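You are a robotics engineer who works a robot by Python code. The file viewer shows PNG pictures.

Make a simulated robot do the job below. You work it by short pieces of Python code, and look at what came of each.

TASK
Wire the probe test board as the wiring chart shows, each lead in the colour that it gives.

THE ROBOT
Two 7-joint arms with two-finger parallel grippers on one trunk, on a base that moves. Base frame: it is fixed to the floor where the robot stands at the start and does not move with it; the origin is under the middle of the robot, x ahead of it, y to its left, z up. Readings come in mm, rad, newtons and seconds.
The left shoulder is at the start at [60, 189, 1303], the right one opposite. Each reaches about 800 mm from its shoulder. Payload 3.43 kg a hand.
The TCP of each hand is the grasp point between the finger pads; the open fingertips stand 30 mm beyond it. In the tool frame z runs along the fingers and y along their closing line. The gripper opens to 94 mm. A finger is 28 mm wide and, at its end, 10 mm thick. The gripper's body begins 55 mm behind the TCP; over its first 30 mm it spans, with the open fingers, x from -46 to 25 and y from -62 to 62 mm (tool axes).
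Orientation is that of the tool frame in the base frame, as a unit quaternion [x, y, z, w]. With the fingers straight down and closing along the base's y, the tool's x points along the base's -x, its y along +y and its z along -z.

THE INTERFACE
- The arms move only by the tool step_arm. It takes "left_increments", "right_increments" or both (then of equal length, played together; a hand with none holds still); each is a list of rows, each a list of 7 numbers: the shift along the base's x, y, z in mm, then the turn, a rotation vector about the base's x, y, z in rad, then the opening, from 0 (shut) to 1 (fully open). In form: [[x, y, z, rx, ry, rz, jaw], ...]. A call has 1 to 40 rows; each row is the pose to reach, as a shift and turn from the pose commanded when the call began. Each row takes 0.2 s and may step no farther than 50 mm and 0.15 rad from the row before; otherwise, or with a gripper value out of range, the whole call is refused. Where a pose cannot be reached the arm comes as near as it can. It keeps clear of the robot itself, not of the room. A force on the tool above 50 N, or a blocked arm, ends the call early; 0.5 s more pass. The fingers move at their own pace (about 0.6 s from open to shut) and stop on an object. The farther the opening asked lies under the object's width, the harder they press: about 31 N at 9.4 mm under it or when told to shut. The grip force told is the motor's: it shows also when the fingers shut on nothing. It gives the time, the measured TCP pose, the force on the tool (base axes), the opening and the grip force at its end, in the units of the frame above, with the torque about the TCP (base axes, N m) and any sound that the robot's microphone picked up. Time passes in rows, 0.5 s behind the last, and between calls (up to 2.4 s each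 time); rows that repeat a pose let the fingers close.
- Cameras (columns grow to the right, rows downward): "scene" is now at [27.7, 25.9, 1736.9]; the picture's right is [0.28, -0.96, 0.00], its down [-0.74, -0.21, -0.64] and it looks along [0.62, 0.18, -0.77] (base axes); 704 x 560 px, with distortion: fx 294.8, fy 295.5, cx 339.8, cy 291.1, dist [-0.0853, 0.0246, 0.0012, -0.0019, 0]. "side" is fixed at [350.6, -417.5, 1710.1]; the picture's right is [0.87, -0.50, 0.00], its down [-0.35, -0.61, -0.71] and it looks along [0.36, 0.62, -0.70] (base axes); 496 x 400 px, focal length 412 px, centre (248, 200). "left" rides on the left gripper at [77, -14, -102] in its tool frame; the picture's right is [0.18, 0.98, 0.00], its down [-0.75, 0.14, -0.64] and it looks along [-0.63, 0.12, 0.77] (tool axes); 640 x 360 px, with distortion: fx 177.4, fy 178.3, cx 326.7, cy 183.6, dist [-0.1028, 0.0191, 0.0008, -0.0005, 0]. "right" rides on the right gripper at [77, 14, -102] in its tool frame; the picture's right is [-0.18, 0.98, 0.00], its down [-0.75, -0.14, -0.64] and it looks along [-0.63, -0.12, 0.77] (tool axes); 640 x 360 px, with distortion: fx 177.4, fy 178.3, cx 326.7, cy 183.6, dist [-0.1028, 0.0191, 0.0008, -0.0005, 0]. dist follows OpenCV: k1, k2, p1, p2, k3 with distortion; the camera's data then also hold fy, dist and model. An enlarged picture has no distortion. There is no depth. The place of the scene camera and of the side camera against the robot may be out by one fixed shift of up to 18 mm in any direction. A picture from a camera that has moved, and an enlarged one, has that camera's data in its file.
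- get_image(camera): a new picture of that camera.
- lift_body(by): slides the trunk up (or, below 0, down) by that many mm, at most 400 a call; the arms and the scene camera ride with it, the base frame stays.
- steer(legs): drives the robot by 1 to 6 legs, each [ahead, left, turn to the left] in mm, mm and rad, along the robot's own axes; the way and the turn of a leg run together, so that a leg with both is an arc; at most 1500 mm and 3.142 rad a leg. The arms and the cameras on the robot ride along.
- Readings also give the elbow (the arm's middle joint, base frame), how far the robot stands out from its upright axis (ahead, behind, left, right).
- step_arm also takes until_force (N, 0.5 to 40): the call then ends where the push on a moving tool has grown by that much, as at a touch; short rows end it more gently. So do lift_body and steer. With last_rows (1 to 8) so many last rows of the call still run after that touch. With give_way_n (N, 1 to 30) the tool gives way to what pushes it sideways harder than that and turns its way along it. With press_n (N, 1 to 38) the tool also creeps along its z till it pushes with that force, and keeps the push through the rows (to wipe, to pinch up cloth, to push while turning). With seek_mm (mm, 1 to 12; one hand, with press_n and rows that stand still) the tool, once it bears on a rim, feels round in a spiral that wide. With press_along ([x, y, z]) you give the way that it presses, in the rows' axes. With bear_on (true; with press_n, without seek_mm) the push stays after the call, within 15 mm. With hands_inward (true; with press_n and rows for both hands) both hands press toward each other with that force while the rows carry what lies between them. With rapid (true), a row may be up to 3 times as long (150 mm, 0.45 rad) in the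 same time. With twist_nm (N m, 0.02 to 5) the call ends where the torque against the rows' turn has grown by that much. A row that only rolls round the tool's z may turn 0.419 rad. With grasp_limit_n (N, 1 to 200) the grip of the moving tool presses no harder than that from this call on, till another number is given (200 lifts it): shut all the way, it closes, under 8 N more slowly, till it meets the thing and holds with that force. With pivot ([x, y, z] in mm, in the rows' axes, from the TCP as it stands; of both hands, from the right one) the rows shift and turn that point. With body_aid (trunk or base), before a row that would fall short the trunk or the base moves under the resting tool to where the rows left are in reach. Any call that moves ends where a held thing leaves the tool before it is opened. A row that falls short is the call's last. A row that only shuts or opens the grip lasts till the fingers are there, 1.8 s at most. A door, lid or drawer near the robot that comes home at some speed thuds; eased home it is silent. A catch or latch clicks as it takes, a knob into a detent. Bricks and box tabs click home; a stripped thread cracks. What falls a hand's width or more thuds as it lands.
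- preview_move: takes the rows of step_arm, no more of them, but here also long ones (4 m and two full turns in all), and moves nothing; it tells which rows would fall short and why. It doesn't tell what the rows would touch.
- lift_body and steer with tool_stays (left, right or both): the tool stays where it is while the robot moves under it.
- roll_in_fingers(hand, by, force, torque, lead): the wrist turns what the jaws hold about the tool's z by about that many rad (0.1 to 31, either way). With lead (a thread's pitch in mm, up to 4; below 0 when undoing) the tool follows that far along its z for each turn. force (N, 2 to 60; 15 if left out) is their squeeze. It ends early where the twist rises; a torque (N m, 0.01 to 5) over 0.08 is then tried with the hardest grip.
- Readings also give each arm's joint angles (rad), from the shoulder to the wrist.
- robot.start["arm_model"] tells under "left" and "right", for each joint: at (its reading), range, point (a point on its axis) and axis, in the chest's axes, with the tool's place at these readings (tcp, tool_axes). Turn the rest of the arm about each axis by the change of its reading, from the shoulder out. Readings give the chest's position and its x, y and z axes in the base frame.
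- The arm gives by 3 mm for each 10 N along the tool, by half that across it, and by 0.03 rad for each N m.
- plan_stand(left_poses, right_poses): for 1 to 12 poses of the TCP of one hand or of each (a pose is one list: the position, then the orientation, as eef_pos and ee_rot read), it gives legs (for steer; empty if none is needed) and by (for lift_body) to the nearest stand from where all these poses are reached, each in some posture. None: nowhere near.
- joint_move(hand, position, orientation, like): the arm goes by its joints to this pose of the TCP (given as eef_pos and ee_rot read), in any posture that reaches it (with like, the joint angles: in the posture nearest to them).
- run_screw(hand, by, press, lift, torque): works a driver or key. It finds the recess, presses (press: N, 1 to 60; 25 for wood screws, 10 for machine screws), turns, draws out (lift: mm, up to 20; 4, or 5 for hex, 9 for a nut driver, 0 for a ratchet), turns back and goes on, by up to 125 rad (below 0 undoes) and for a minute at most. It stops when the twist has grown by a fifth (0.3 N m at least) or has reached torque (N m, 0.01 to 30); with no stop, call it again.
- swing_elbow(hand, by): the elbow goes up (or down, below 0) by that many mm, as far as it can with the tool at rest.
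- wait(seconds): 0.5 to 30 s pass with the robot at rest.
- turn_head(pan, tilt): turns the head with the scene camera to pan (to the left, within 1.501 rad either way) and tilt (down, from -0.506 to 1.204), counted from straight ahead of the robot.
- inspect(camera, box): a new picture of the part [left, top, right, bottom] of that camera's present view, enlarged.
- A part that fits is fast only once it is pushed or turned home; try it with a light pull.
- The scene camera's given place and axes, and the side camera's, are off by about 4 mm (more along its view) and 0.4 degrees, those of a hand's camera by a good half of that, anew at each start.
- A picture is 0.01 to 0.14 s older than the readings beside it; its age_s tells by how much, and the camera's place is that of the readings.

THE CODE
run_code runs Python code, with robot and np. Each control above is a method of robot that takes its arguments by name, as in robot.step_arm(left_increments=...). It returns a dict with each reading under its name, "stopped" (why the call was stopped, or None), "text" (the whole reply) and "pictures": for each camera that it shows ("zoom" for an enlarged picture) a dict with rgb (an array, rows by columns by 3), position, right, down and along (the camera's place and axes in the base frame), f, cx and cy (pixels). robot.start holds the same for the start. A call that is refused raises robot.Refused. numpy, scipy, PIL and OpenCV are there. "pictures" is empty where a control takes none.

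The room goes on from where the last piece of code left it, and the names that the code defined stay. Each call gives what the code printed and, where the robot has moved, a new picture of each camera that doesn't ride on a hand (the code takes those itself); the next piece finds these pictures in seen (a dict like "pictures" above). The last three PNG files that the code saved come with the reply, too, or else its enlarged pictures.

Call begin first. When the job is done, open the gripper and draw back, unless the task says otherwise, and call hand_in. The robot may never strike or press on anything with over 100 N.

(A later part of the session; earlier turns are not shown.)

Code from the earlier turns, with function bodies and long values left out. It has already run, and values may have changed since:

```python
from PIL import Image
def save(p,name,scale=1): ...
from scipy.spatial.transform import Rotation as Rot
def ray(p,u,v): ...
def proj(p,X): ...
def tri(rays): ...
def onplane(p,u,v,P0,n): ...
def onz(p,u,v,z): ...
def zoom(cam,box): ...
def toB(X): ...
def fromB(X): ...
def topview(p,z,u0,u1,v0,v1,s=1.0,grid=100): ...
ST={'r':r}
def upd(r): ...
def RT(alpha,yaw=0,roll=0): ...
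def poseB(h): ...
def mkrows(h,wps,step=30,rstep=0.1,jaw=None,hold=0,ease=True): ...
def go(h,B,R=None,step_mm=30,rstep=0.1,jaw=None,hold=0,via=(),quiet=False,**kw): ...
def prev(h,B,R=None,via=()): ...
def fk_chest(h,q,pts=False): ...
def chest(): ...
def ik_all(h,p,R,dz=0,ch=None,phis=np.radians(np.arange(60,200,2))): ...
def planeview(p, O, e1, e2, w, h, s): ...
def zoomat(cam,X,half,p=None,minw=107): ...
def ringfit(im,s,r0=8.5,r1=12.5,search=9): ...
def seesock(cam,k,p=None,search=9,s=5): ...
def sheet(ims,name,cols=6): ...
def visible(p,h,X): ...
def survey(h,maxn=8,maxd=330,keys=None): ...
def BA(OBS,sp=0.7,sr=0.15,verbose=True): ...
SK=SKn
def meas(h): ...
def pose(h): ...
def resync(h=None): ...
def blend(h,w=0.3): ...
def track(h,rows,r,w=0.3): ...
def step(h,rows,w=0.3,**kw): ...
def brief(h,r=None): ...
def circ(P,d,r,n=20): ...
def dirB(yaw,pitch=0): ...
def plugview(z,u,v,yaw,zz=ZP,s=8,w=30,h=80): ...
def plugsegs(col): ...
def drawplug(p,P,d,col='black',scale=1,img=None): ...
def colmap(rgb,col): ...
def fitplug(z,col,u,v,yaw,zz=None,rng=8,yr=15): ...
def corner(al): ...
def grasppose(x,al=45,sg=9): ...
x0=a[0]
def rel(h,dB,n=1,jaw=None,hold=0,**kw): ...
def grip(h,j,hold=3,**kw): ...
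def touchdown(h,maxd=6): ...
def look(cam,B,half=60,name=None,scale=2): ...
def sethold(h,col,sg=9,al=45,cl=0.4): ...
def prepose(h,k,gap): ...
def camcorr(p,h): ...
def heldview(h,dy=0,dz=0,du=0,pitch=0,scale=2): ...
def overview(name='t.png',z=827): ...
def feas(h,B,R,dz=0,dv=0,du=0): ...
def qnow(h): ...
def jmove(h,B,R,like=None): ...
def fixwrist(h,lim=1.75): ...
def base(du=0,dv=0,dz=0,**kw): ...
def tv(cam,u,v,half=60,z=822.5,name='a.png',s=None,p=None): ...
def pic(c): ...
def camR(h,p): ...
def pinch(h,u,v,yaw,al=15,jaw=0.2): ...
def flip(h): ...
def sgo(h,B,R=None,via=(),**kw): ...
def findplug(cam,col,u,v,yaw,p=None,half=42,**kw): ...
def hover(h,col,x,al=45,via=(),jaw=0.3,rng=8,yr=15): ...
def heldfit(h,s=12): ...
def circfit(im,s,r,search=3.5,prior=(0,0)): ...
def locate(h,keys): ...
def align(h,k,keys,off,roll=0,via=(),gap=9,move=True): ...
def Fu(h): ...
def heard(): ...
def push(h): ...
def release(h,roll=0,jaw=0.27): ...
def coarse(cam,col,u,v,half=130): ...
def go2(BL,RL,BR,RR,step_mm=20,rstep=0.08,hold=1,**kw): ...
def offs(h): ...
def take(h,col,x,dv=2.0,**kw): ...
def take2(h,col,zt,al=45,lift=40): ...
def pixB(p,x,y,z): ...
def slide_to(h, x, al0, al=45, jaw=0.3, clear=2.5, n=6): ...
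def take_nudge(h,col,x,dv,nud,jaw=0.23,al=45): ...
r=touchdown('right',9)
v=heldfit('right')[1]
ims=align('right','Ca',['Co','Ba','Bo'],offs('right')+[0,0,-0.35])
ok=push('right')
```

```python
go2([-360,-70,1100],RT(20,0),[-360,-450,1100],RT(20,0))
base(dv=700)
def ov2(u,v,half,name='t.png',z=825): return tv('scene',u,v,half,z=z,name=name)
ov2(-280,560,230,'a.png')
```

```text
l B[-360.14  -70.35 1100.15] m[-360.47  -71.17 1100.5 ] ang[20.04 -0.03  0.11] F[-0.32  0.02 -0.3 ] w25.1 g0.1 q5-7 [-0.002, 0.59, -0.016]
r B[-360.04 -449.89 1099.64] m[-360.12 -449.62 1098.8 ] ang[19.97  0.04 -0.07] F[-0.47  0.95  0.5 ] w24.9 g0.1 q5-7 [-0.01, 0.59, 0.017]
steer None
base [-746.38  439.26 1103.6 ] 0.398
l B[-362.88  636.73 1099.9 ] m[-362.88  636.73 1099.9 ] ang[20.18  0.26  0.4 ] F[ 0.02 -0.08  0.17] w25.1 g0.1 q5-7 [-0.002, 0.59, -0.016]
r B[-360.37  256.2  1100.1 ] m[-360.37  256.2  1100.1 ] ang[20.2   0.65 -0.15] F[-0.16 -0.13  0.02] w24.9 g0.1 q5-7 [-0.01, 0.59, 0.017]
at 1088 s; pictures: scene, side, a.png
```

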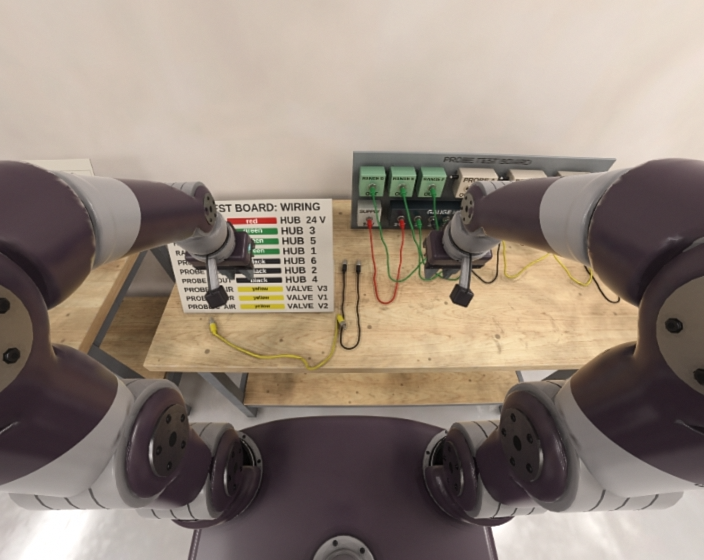

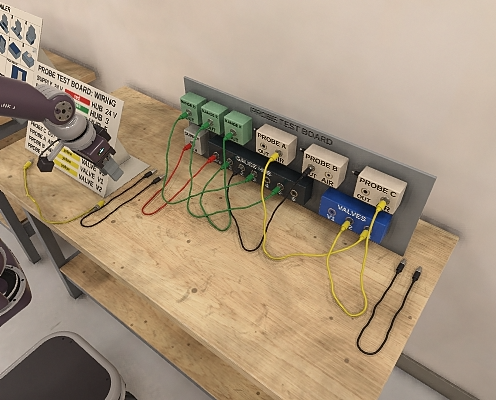

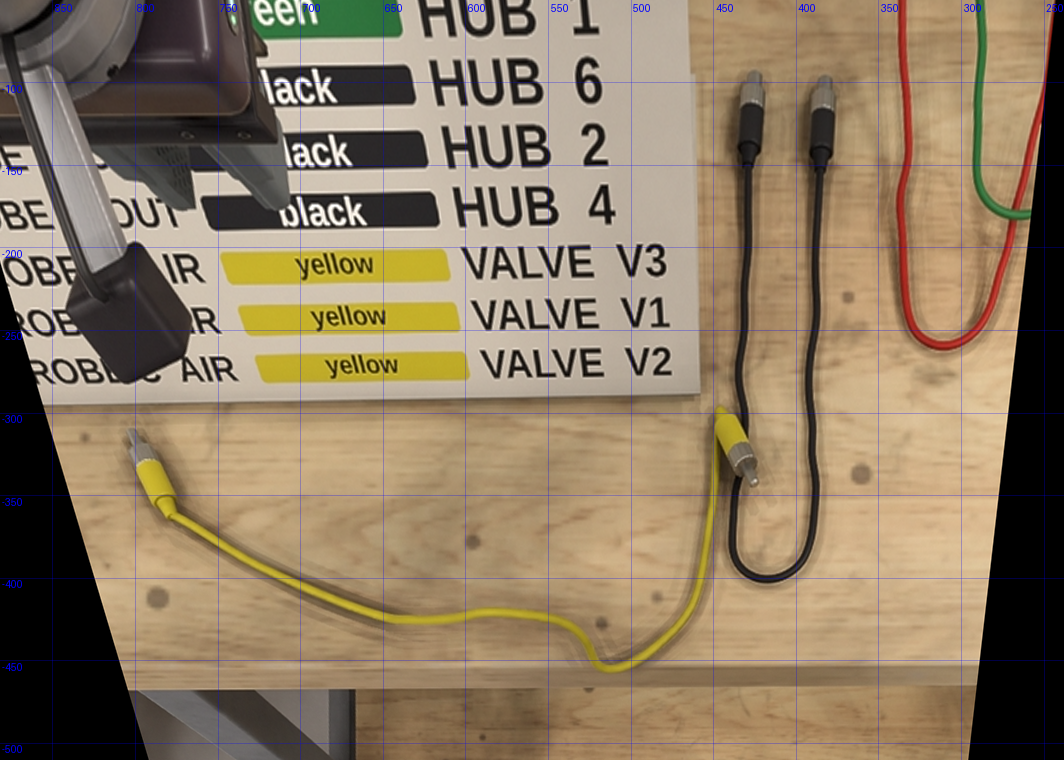

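```python
for du in (0,-80,-160):
    for dv in (100,160):
        print(du,dv,feas('left',[-355,783,851],RT(45,28),dv=dv,du=du),feas('left',[-350,783,911],RT(45,28),dv=dv,du=du),feas('right',[-380,451,853],RT(15,-5),dv=dv,du=du),feas('right',[-340,430,851],RT(45,0),dv=dv,du=du))
for du in (0,-80,-160):
    for dv in (100,160):
        L=[[*fromB([-355,783,851]),*Rot.from_matrix(RT(45,28)).as_quat()]]
print(robot.plan_stand(left_poses=[[float(t) for t in L[0]]],right_poses=[[float(t) for t in [*fromB([-380,451,853]),*Rot.from_matrix(RT(15,-5)).as_quat()]]]))
```

```text
0 100 (172, 198) (168, 188) (154, 178) (170, 198)
0 160 (170, 198) (166, 186) (158, 182) (172, 198)
-80 100 (158, 184) (150, 174) (140, 164) (158, 182)
-80 160 (158, 182) (148, 172) (142, 168) (160, 186)
-160 100 (144, 168) (136, 160) (126, 152) (144, 168)
-160 160 (144, 168) (136, 160) (128, 154) (146, 170)
{'stopped': None, 'text': 'legs: []\nby: 0.0', 'legs': [], 'by': 0.0, 'pictures': {}}
at 1088 s; pictures: scene, side
```

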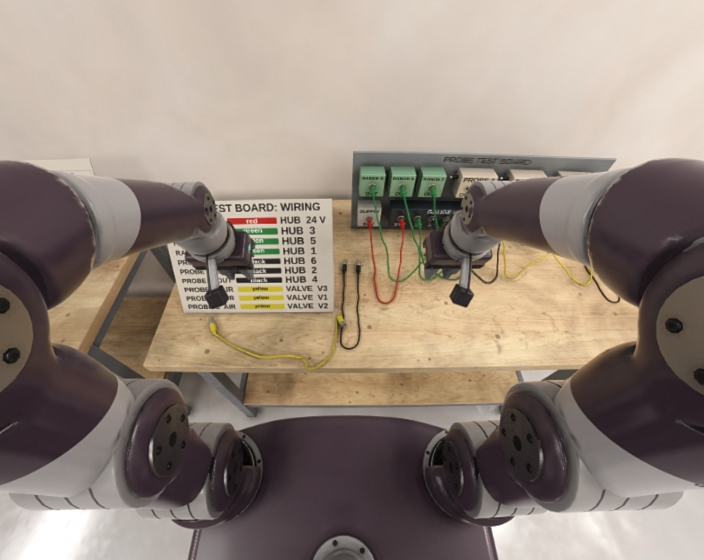

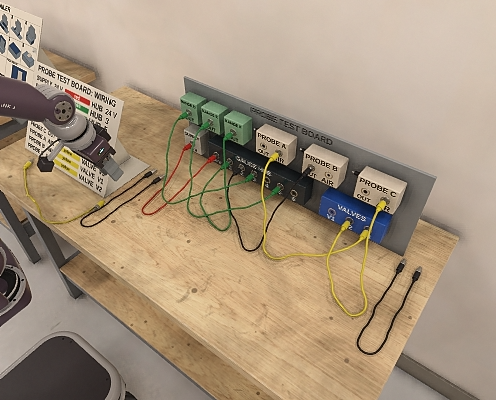

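```python
base(du=-170,dv=130)
sgo('left',[-420,770,980],RT(20,28))
x,q,im=hover('left','yellow',[-345,788,28],rng=10,jaw=0.3)
xl=x
Image.fromarray(im).resize((1280,716)).save('a.png')
```

```text
steer None
base [-917.55  570.5  1103.1 ] 0.402
l B[-534.45  767.27 1100.  ] m[-534.45  767.27 1100.  ] ang[20.17  0.37  0.38] F[ 0.2  -0.04  0.08] w25.1 g0.0 q5-7 [-0.002, 0.59, -0.016]
r B[-529.34  387.5  1099.3 ] m[-529.34  387.5  1099.3 ] ang[20.2   0.65 -0.15] F[ 0.19 -0.19 -0.28] w24.9 g0.1 q5-7 [-0.01, 0.59, 0.017]
l B[-420.16  770.04  979.82] m[-420.55  770.13  979.4 ] ang[20.02 27.99  0.06] F[-0.35  0.47  0.6 ] w25.1 g0.1 q5-7 [-0.489, 0.398, 0.974]
l B[-352.34  784.01  911.09] m[-351.3   784.37  911.5 ] ang[44.92 28.08  0.07] F[0.73 0.07 0.22] w28.3 g0.1 q5-7 [-2.108, 0.49, 2.62]
  find left yellow [-339.02  783.     25.73] 0.91
at 1095 s; pictures: scene, side, a.png
```

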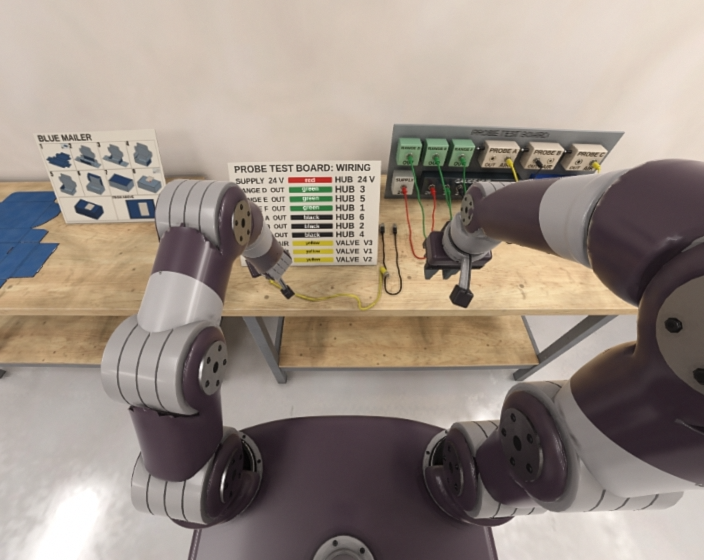

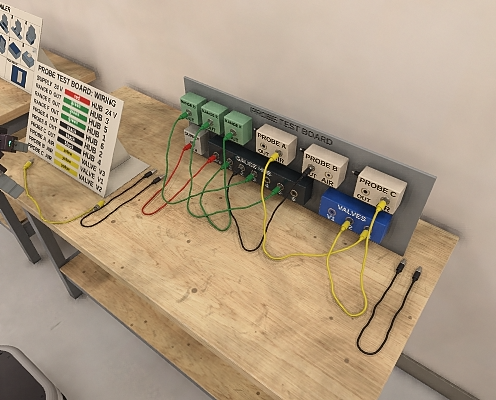

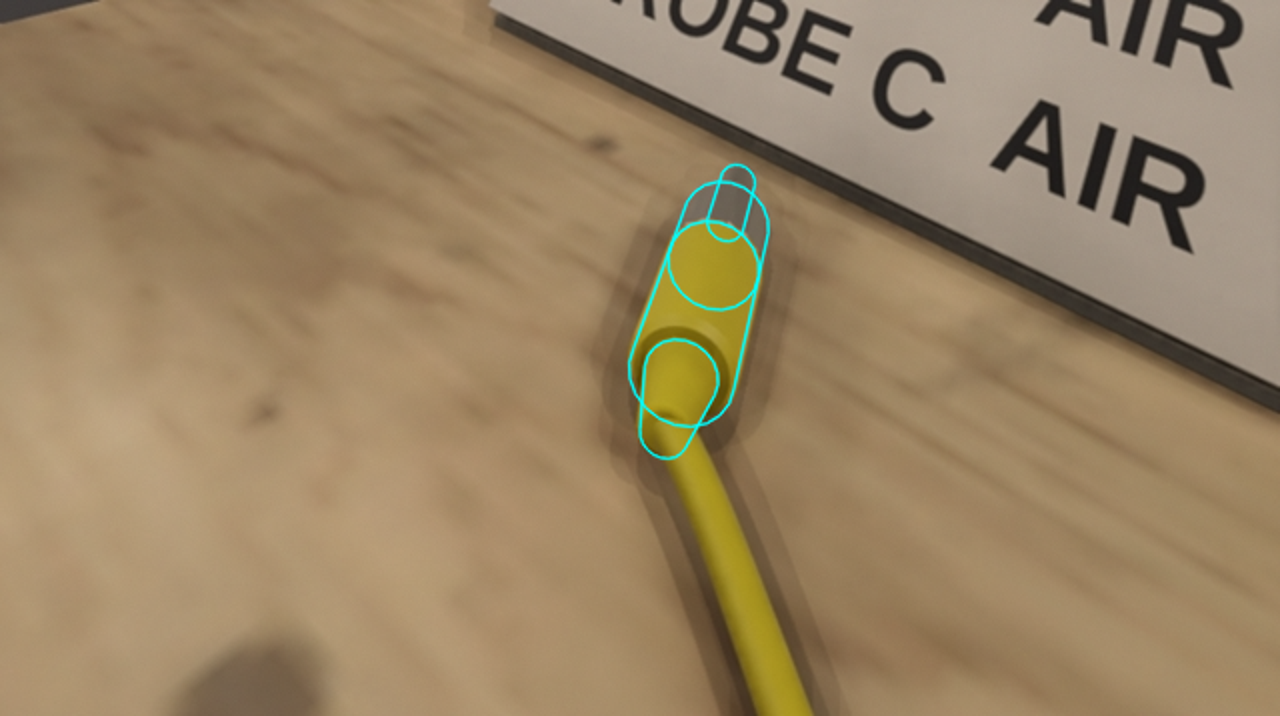

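```python
v=take('left','yellow',xl,dv=1.0,lift=25)
Image.fromarray(v).save('b.png')
sgo('right',[-400,440,950],RT(15,0),jaw=0.16,hold=2)
tv('right',-360,440,80,name='a.png')
look('side',[-330,440,825],50,name='c.png')
```

```text
touch True -0.5
l B[-350.55  777.09  875.63] m[-350.2   777.63  875.5 ] ang[45.02 25.73 -0.02] F[ 0.07  0.95 -0.4 ] w13.3 g31.1 q5-7 [-2.264, 0.513, 2.752]
  heldfit dv -1.05 dz 1.00 sc 5.5
r B[-400.68  439.87  950.  ] m[-402.27  439.57  950.  ] ang[14.98  0.03 -0.09] F[0.54 0.07 0.02] w15.1 g0.0 q5-7 [-0.108, 0.394, 0.239]
at 1104 s; pictures: scene, side, b.png, a.png, c.png
```

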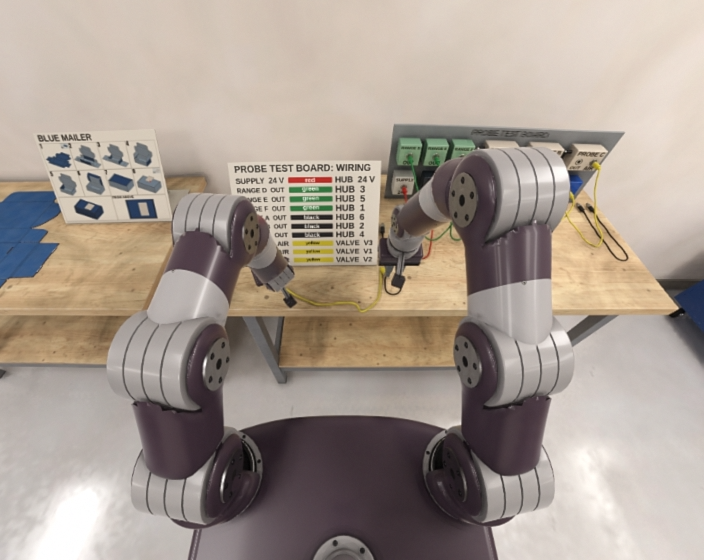

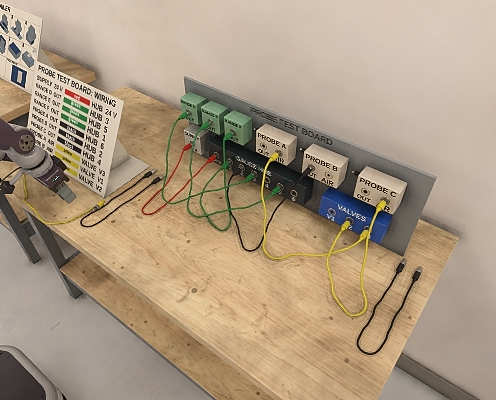

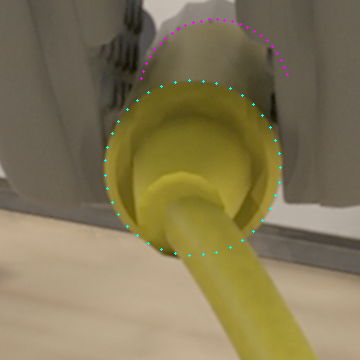

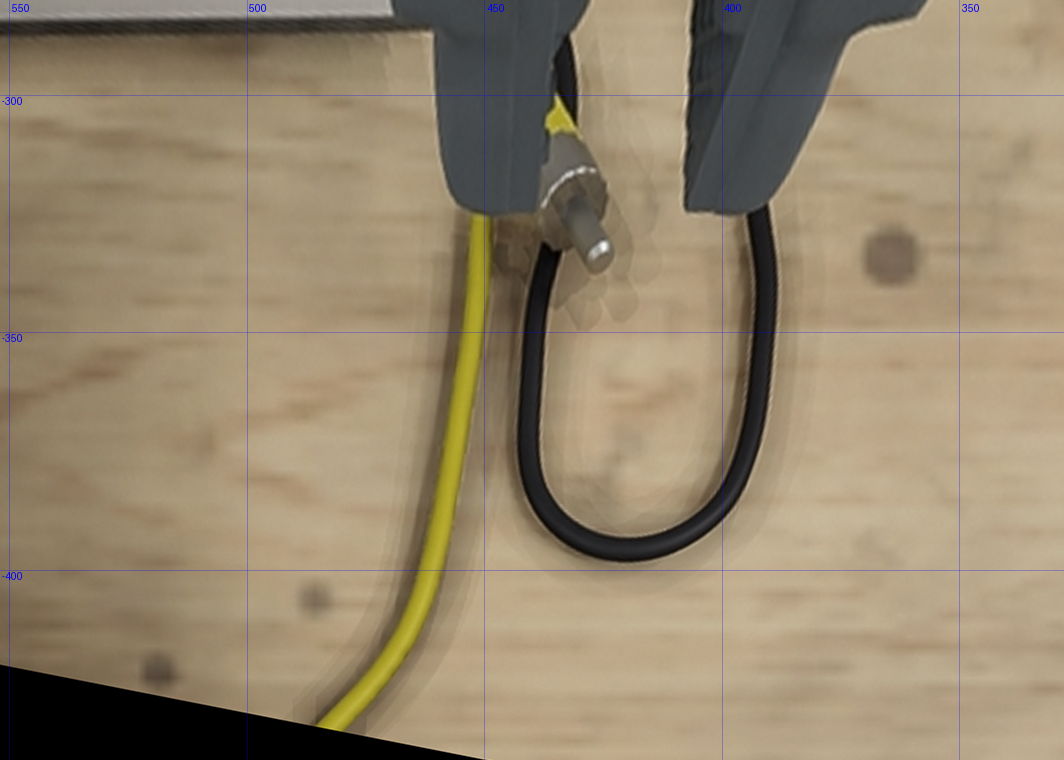

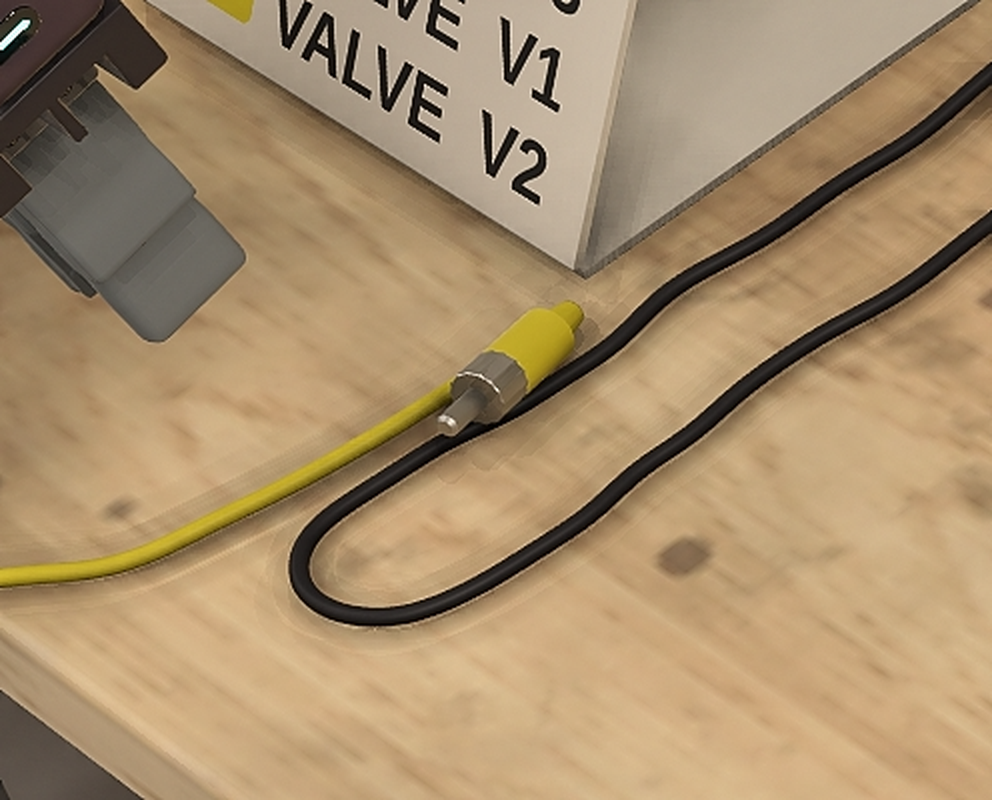

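```python
pinch('right',-393,461,-9,al=15,jaw=0.14)
tv('right',-380,455,60,name='a.png')
if ST['r']['right_gripper_width']>2:
    go2([-375,765,930],RT(42,26),[-400,455,910],RT(15,-9),step_mm=8)
    look('side',[-340,440,850],90,name='b.png')
    go2([-385,740,1030],RT(35,26),[-410,440,1040],RT(15,-5),step_mm=10)
    look('side',[-380,440,930],150,name='c.png')
```

```text
r B[-390.62  460.34  855.52] m[-390.37  459.64  855.8 ] ang[14.94 -9.   -0.01] F[0.06 0.41 0.5 ] w12.8 g0.1 q5-7 [-0.382, 0.248, 0.726]
touch True 1.1987585798925693
r B[-390.5   459.71  853.58] m[-390.43  459.23  853.2 ] ang[14.89 -8.94 -0.03] F[-0.1   0.03  0.08] w3.6 g31.2 q5-7 [-0.382, 0.246, 0.723]
l B[-374.58  764.95  929.88] m[-373.6   764.82  929.6 ] ang[42.04 25.97 -0.02] F[-0.9  0.7 -1. ] w13.2 g30.4 q5-7 [-2.049, 0.443, 2.562]
r B[-399.85  454.96  909.85] m[-399.49  454.87  909.5 ] ang[14.94 -8.97 -0.01] F[ 0.73  0.45 -0.4 ] w3.6 g30.7 q5-7 [-0.276, 0.335, 0.607]
l B[-385.35  739.92 1029.82] m[-386.18  739.73 1029.4 ] ang[34.95 25.89 -0.05] F[-0.18  0.08 -0.5 ] w13.2 g31.2 q5-7 [-1.026, 0.403, 1.532]
r B[-409.84  440.22 1039.79] m[-409.48  440.72 1039.3 ] ang[14.98 -5.    0.08] F[ 0.78 -0.21 -0.6 ] w3.6 g30.9 q5-7 [-0.099, 0.646, 0.321]
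at 1117 s; pictures: scene, side, a.png, b.png, c.png
```

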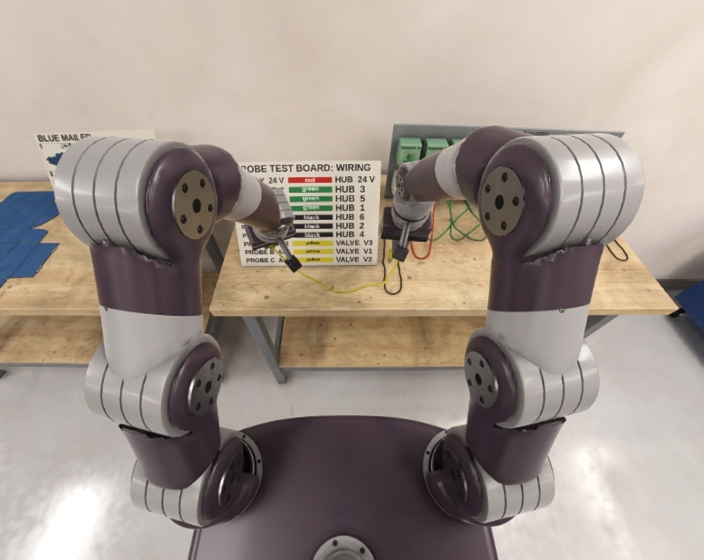

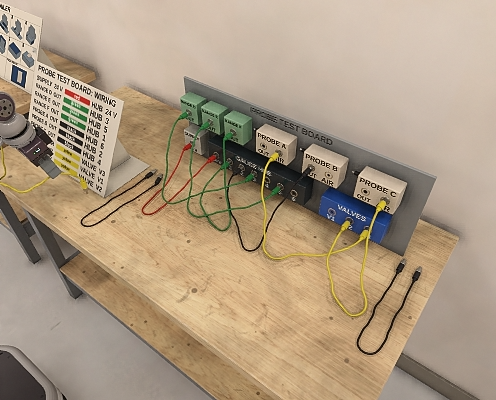

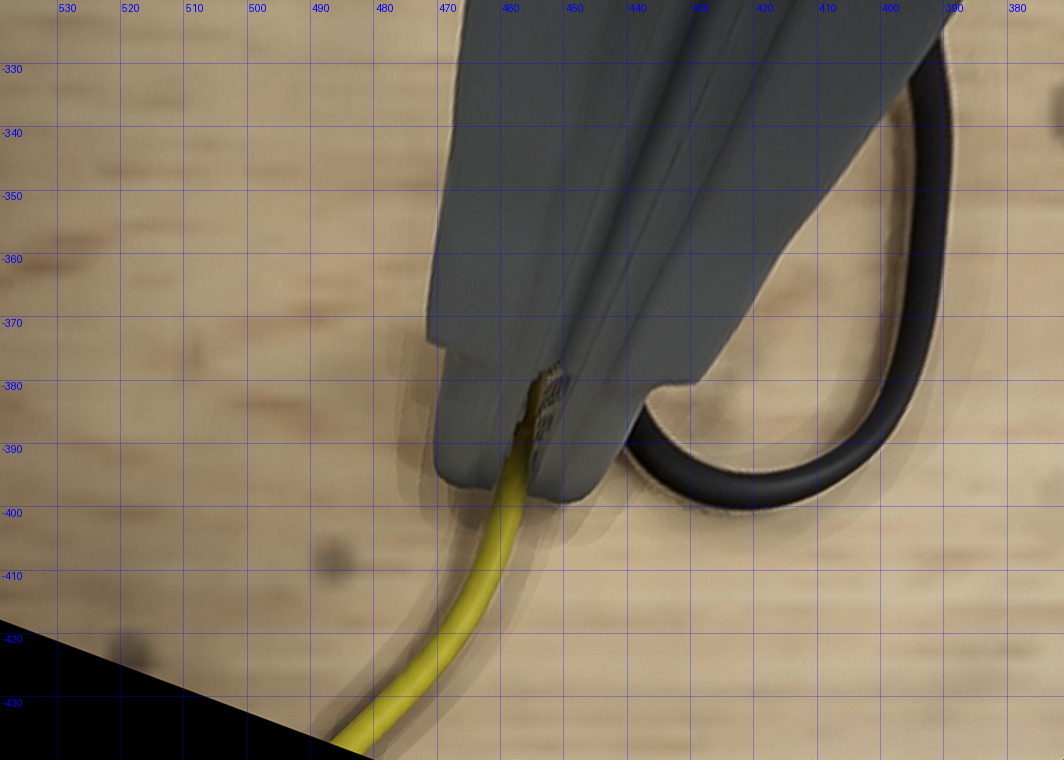

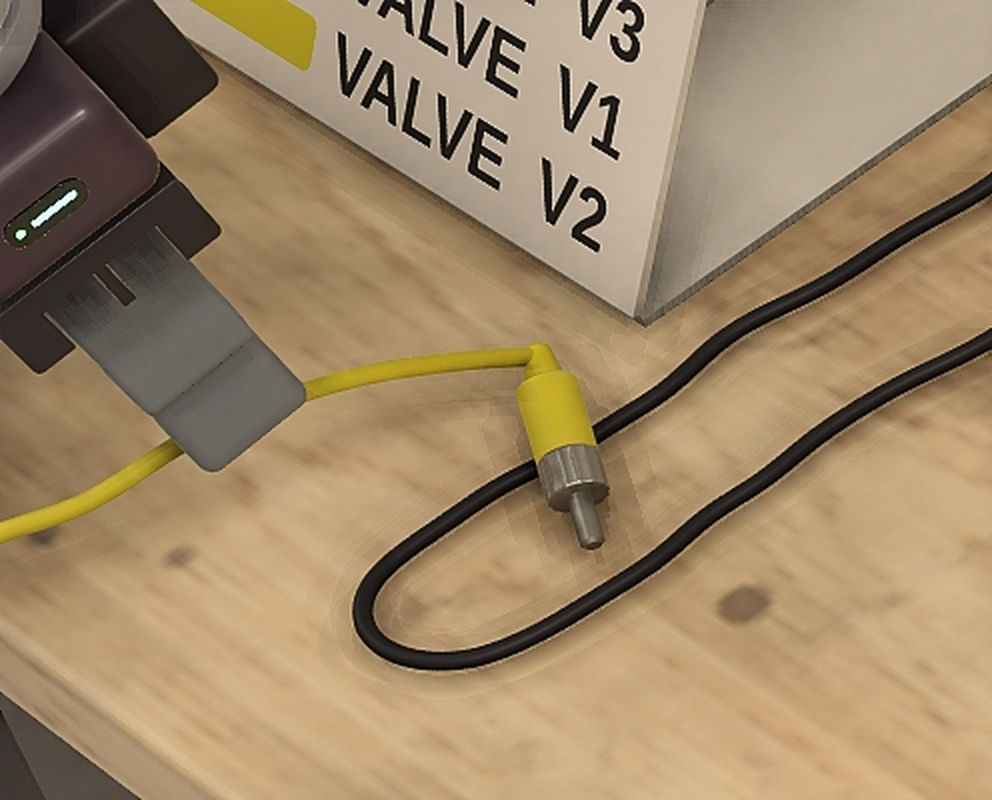

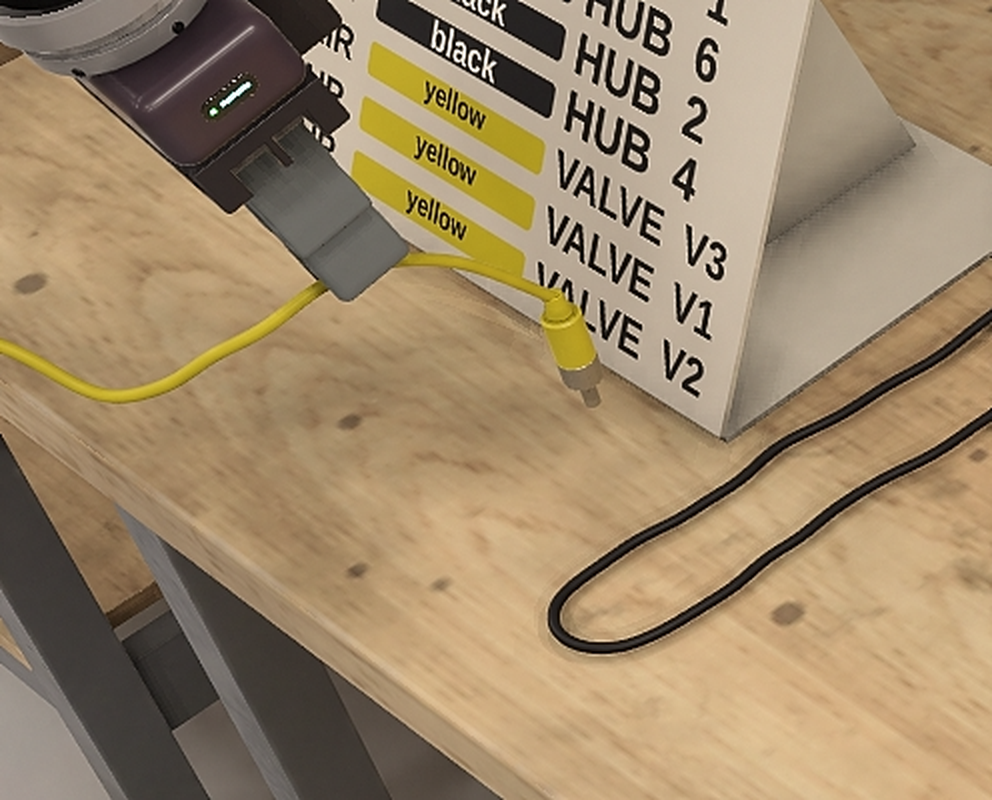

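```python
base(dv=-580)
go2([-290,120,1030],RT(35,18),[-285,-140,1010],RT(15,0),step_mm=12,hold=3)
look('side',[-250,-120,900],150,name='a.png')
look('scene',[-250,-50,900],220,name='b.png')
```

```text
steer None
base [-912.71   -8.16 1104.2 ] 0.4
l B[-382.63  162.9  1031.1 ] m[-382.63  162.9  1031.1 ] ang[34.75 25.66 -0.12] F[-0.06 -0.04 -0.02] w13.2 g31.4 q5-7 [-1.026, 0.403, 1.532]
r B[-407.01 -136.85 1038.1 ] m[-407.01 -136.85 1038.1 ] ang[14.92 -5.1   0.27] F[-0.09  0.04 -0.36] w3.6 g31.0 q5-7 [-0.099, 0.644, 0.321]
l B[-289.79  119.49 1030.15] m[-289.29  118.32 1030.5 ] ang[35.   17.99  0.03] F[ 0.08 -0.04 -0.14] w13.2 g31.1 q5-7 [-0.688, 0.48, 1.079]
r B[-284.83 -140.54 1010.03] m[-284.45 -141.82 1010.1 ] ang[14.98 -0.09  0.07] F[0.05 0.04 0.02] w3.6 g30.5 q5-7 [-0.031, 0.862, 0.129]
at 1126 s; pictures: scene, side, a.png, b.png
```

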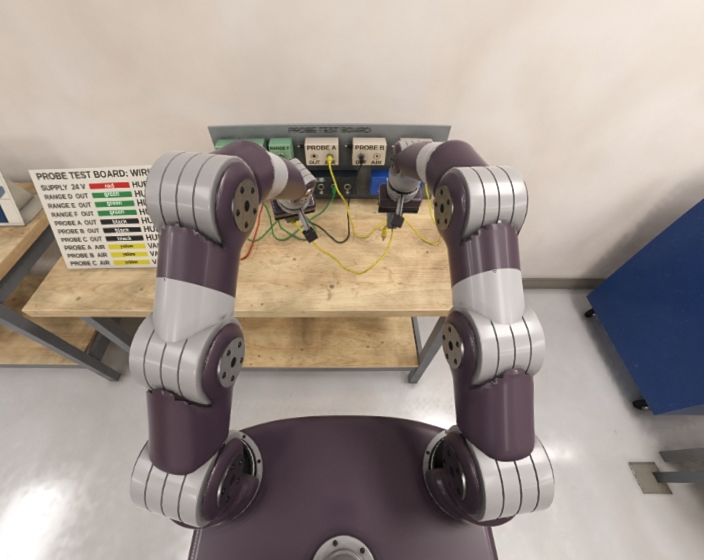

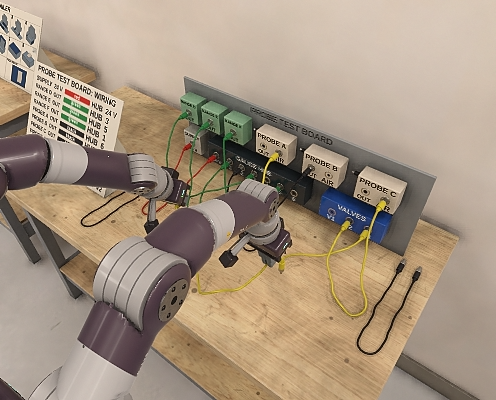

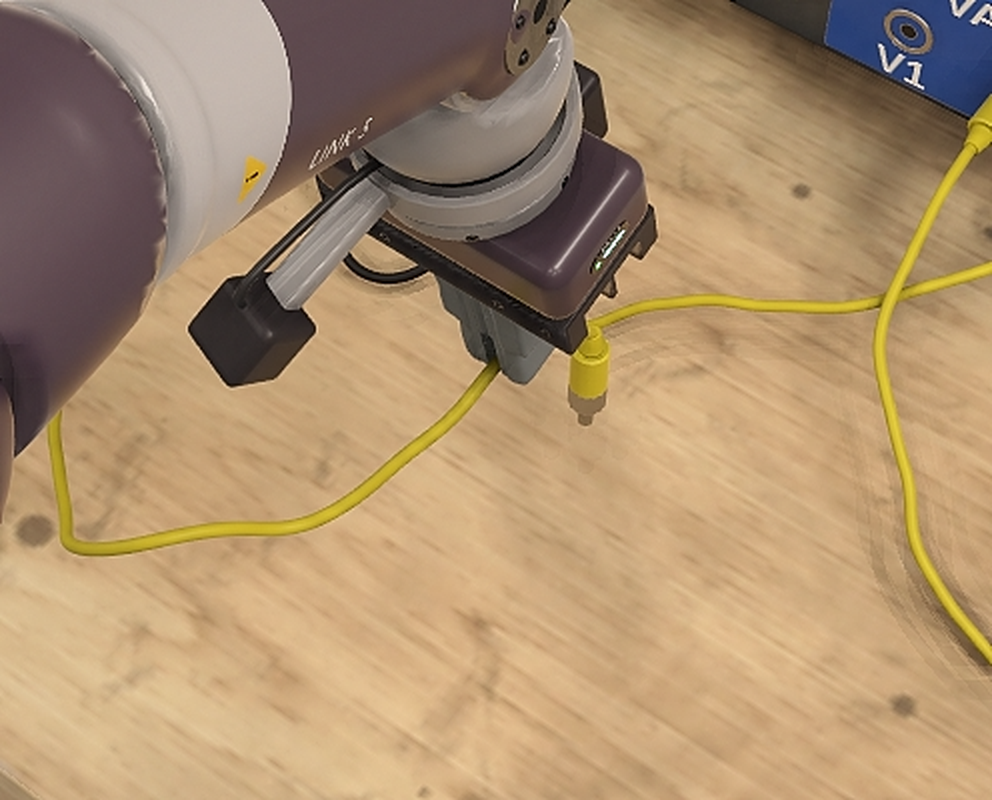

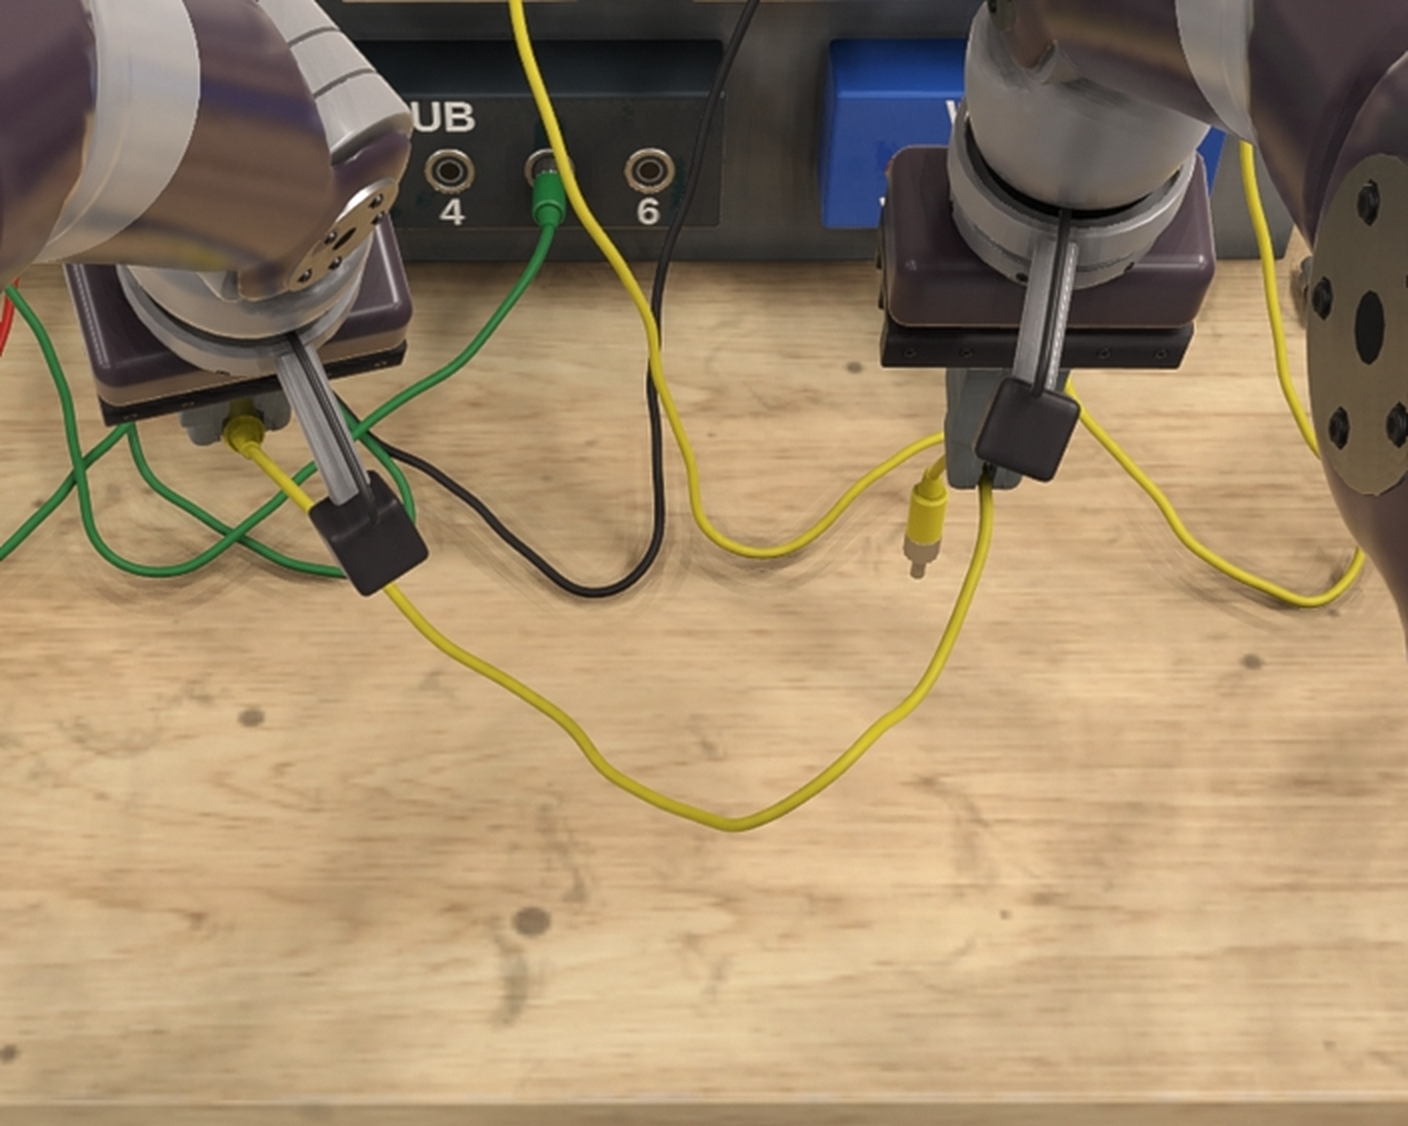

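```python
go2([-260,110,1000],RT(35,15),[-250,-155,978],RT(15,0),step_mm=10,hold=2)
go2([-260,110,975],RT(35,15),[-295,-155,930],RT(15,0),step_mm=7,hold=1)
look('side',[-220,-140,850],100,name='a.png')
go2([-260,110,960],RT(35,15),[-345,-155,860],RT(15,0),step_mm=8,hold=1)
look('side',[-260,-140,850],100,name='b.png')
tv('scene',-280,-100,160,name='c.png')
```

```text
l B[-259.6   109.75 1000.21] m[-258.66  109.17 1000.7 ] ang[35.05 15.08  0.08] F[ 0.45 -0.21 -0.23] w13.2 g31.0 q5-7 [-0.656, 0.452, 1.002]
r B[-250.14 -155.12  978.69] m[-250.45 -155.39  980.3 ] ang[15.05  0.1  -0.08] F[ 0.52  0.01 -0.57] w3.6 g31.5 q5-7 [-0.03, 0.908, 0.086]
l B[-259.83  109.82  974.55] m[-259.44  109.39  973.5 ] ang[35.   14.96 -0.02] F[-0.14 -1.13 -0.5 ] w13.2 g31.1 q5-7 [-0.724, 0.4, 1.077]
r B[-295.17 -154.7   930.03] m[-295.56 -153.99  930.1 ] ang[15.06  0.07 -0.07] F[ 0.61 -0.36  0.3 ] w3.6 g30.9 q5-7 [-0.042, 0.621, 0.11]
l B[-260.16  110.05  960.  ] m[-260.52  110.16  960.  ] ang[35.   14.96 -0.02] F[ 0.47  0.35 -0.4 ] w13.2 g30.8 q5-7 [-0.778, 0.375, 1.134]
r B[-345.09 -154.74  860.48] m[-345.31 -154.12  861.6 ] ang[15.04 -0.02  0.01] F[-0.34 -0.29 -1.1 ] w3.6 g30.5 q5-7 [-0.072, 0.332, 0.157]
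at 1134 s; pictures: scene, side, a.png, b.png, c.png
```

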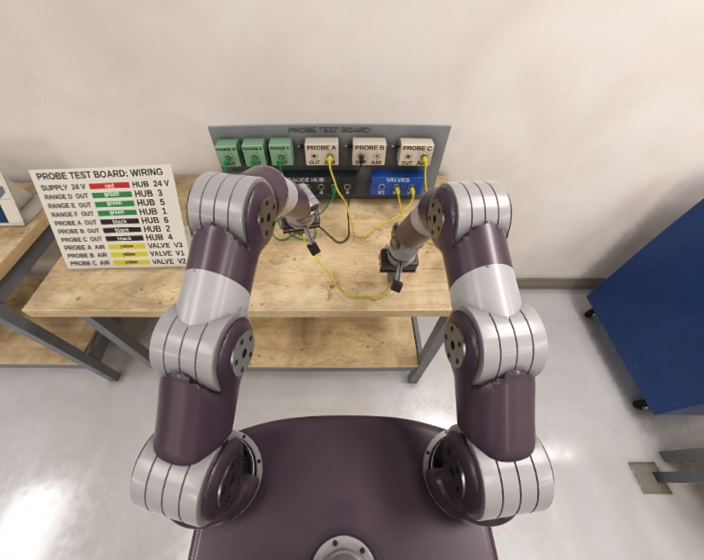

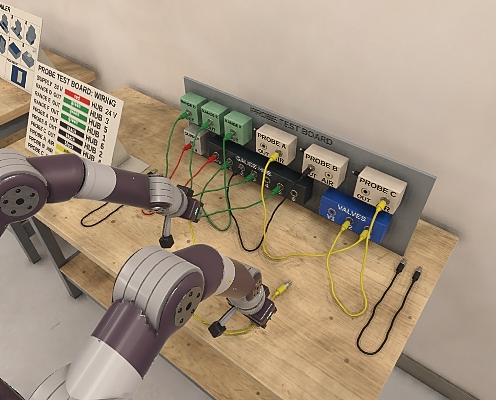

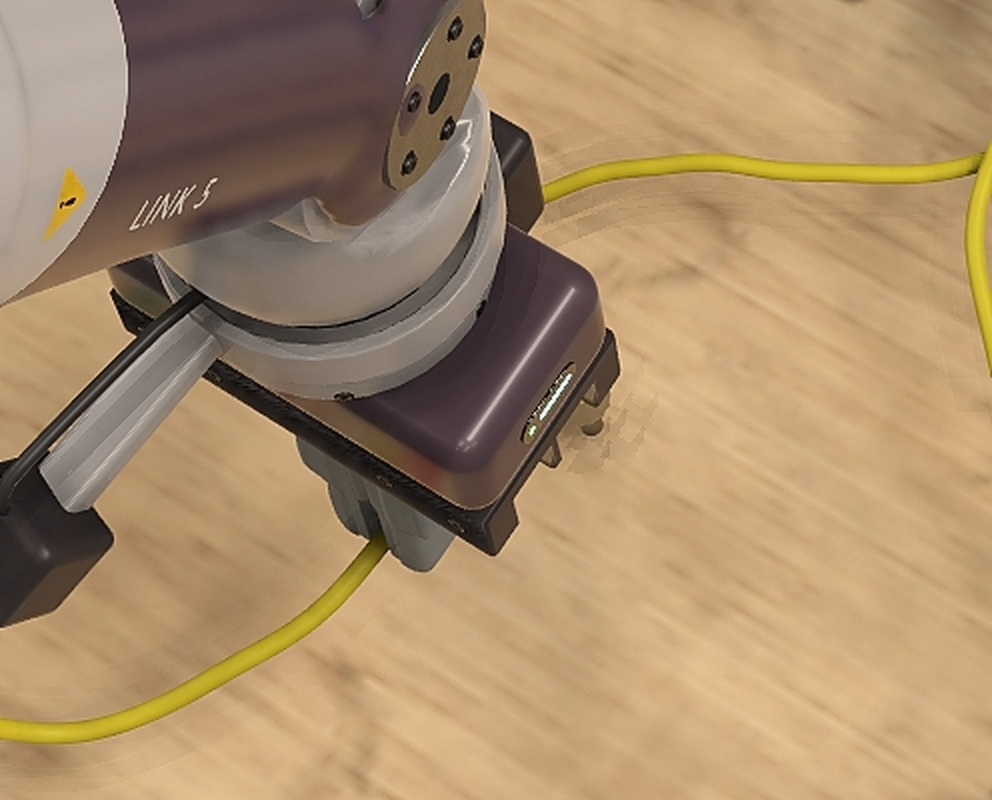

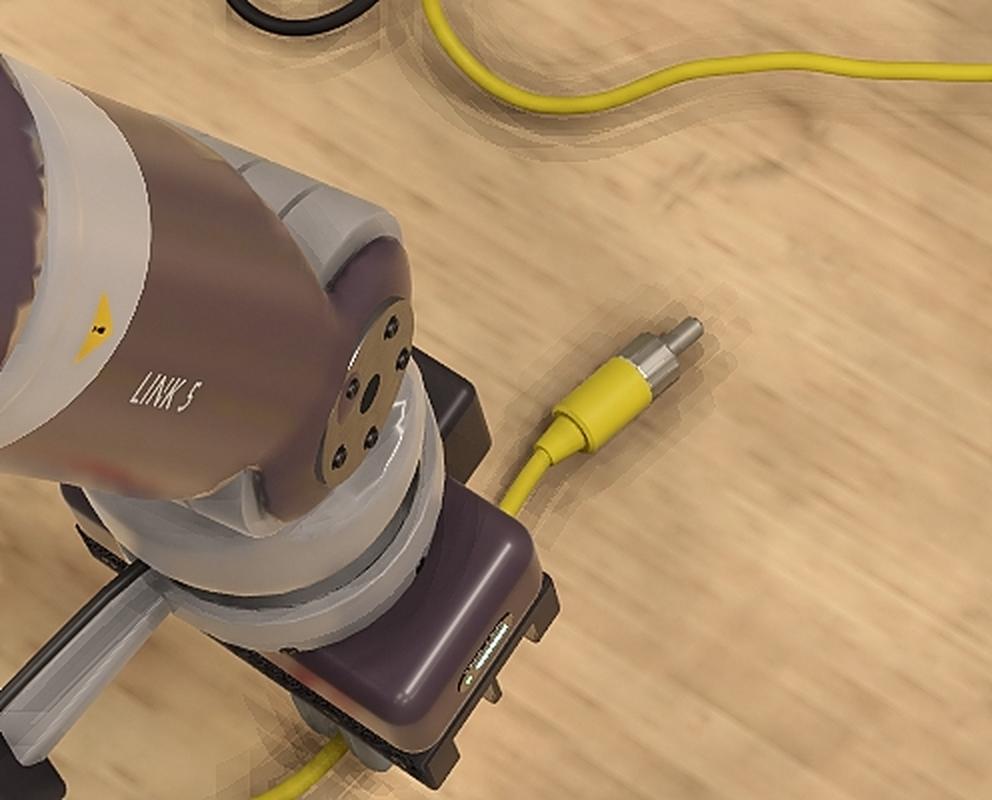

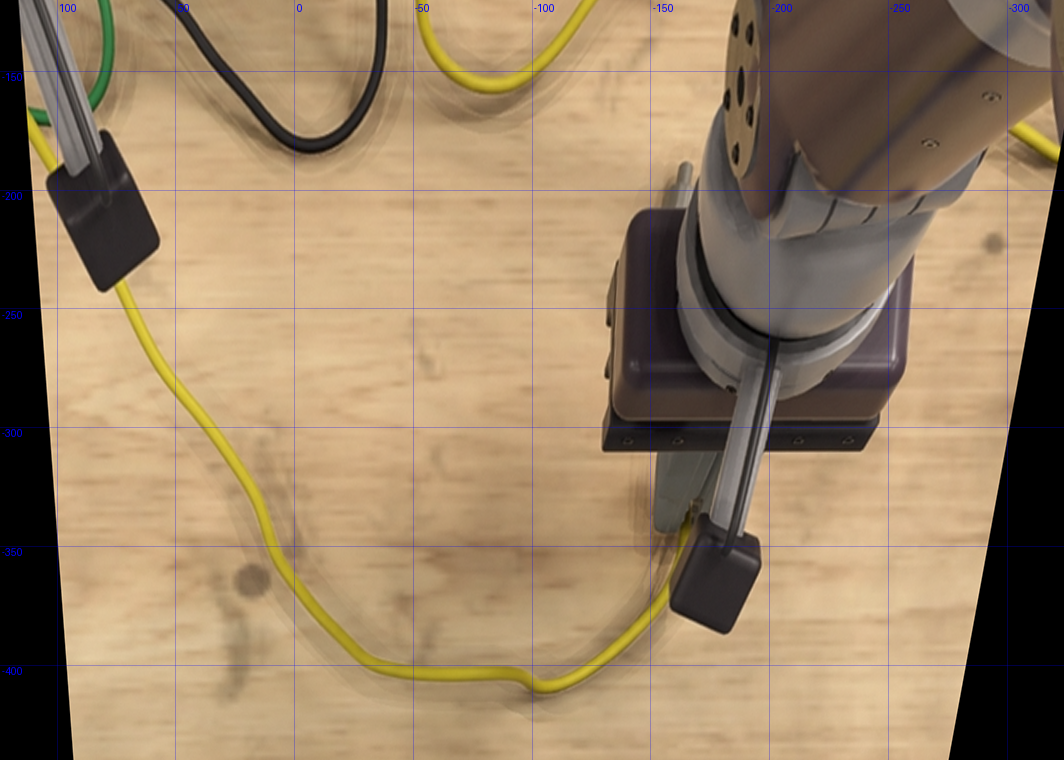

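```python
rel('right',[0,0,-4],2); grip('right',0.3,3); rel('right',[0,0,50],3,hold=2)
c=coarse('side','yellow',-228,-150,half=60)
x0=c[0]
x,q,im=hover('right','yellow',[x0[0],x0[1],x0[2]],rng=10,yr=20)
xr=x
Image.fromarray(im).resize((1280,716)).save('a.png')
```

```text
Traceback (most recent call last):
  File "code143", line 3, in <module>
    x0=c[0]
       ~^^^
IndexError: list index out of range
at 1137 s; pictures: scene, side, 1683_zoom.png
```

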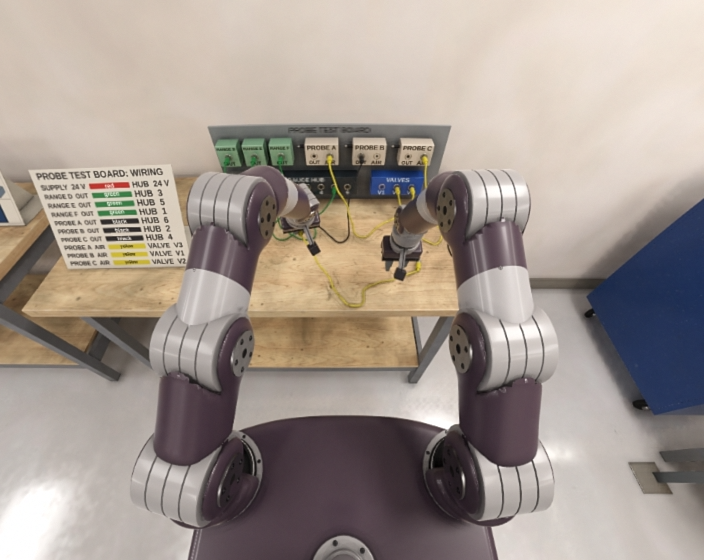

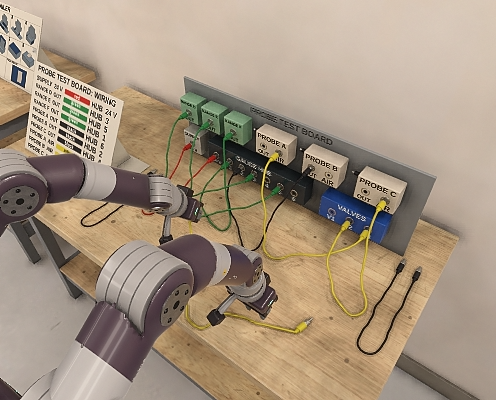

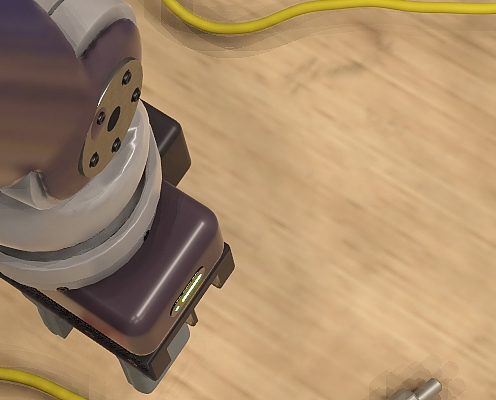

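```python
robot.wait(seconds=2)
c=coarse('side','yellow',-285,-250,half=70)
tv('side',-290,-200,130,name='a.png')
```

```text
coarse [-288.68 -246.68  -15.  ] 0.75
at 1139 s; pictures: scene, side, a.png
```

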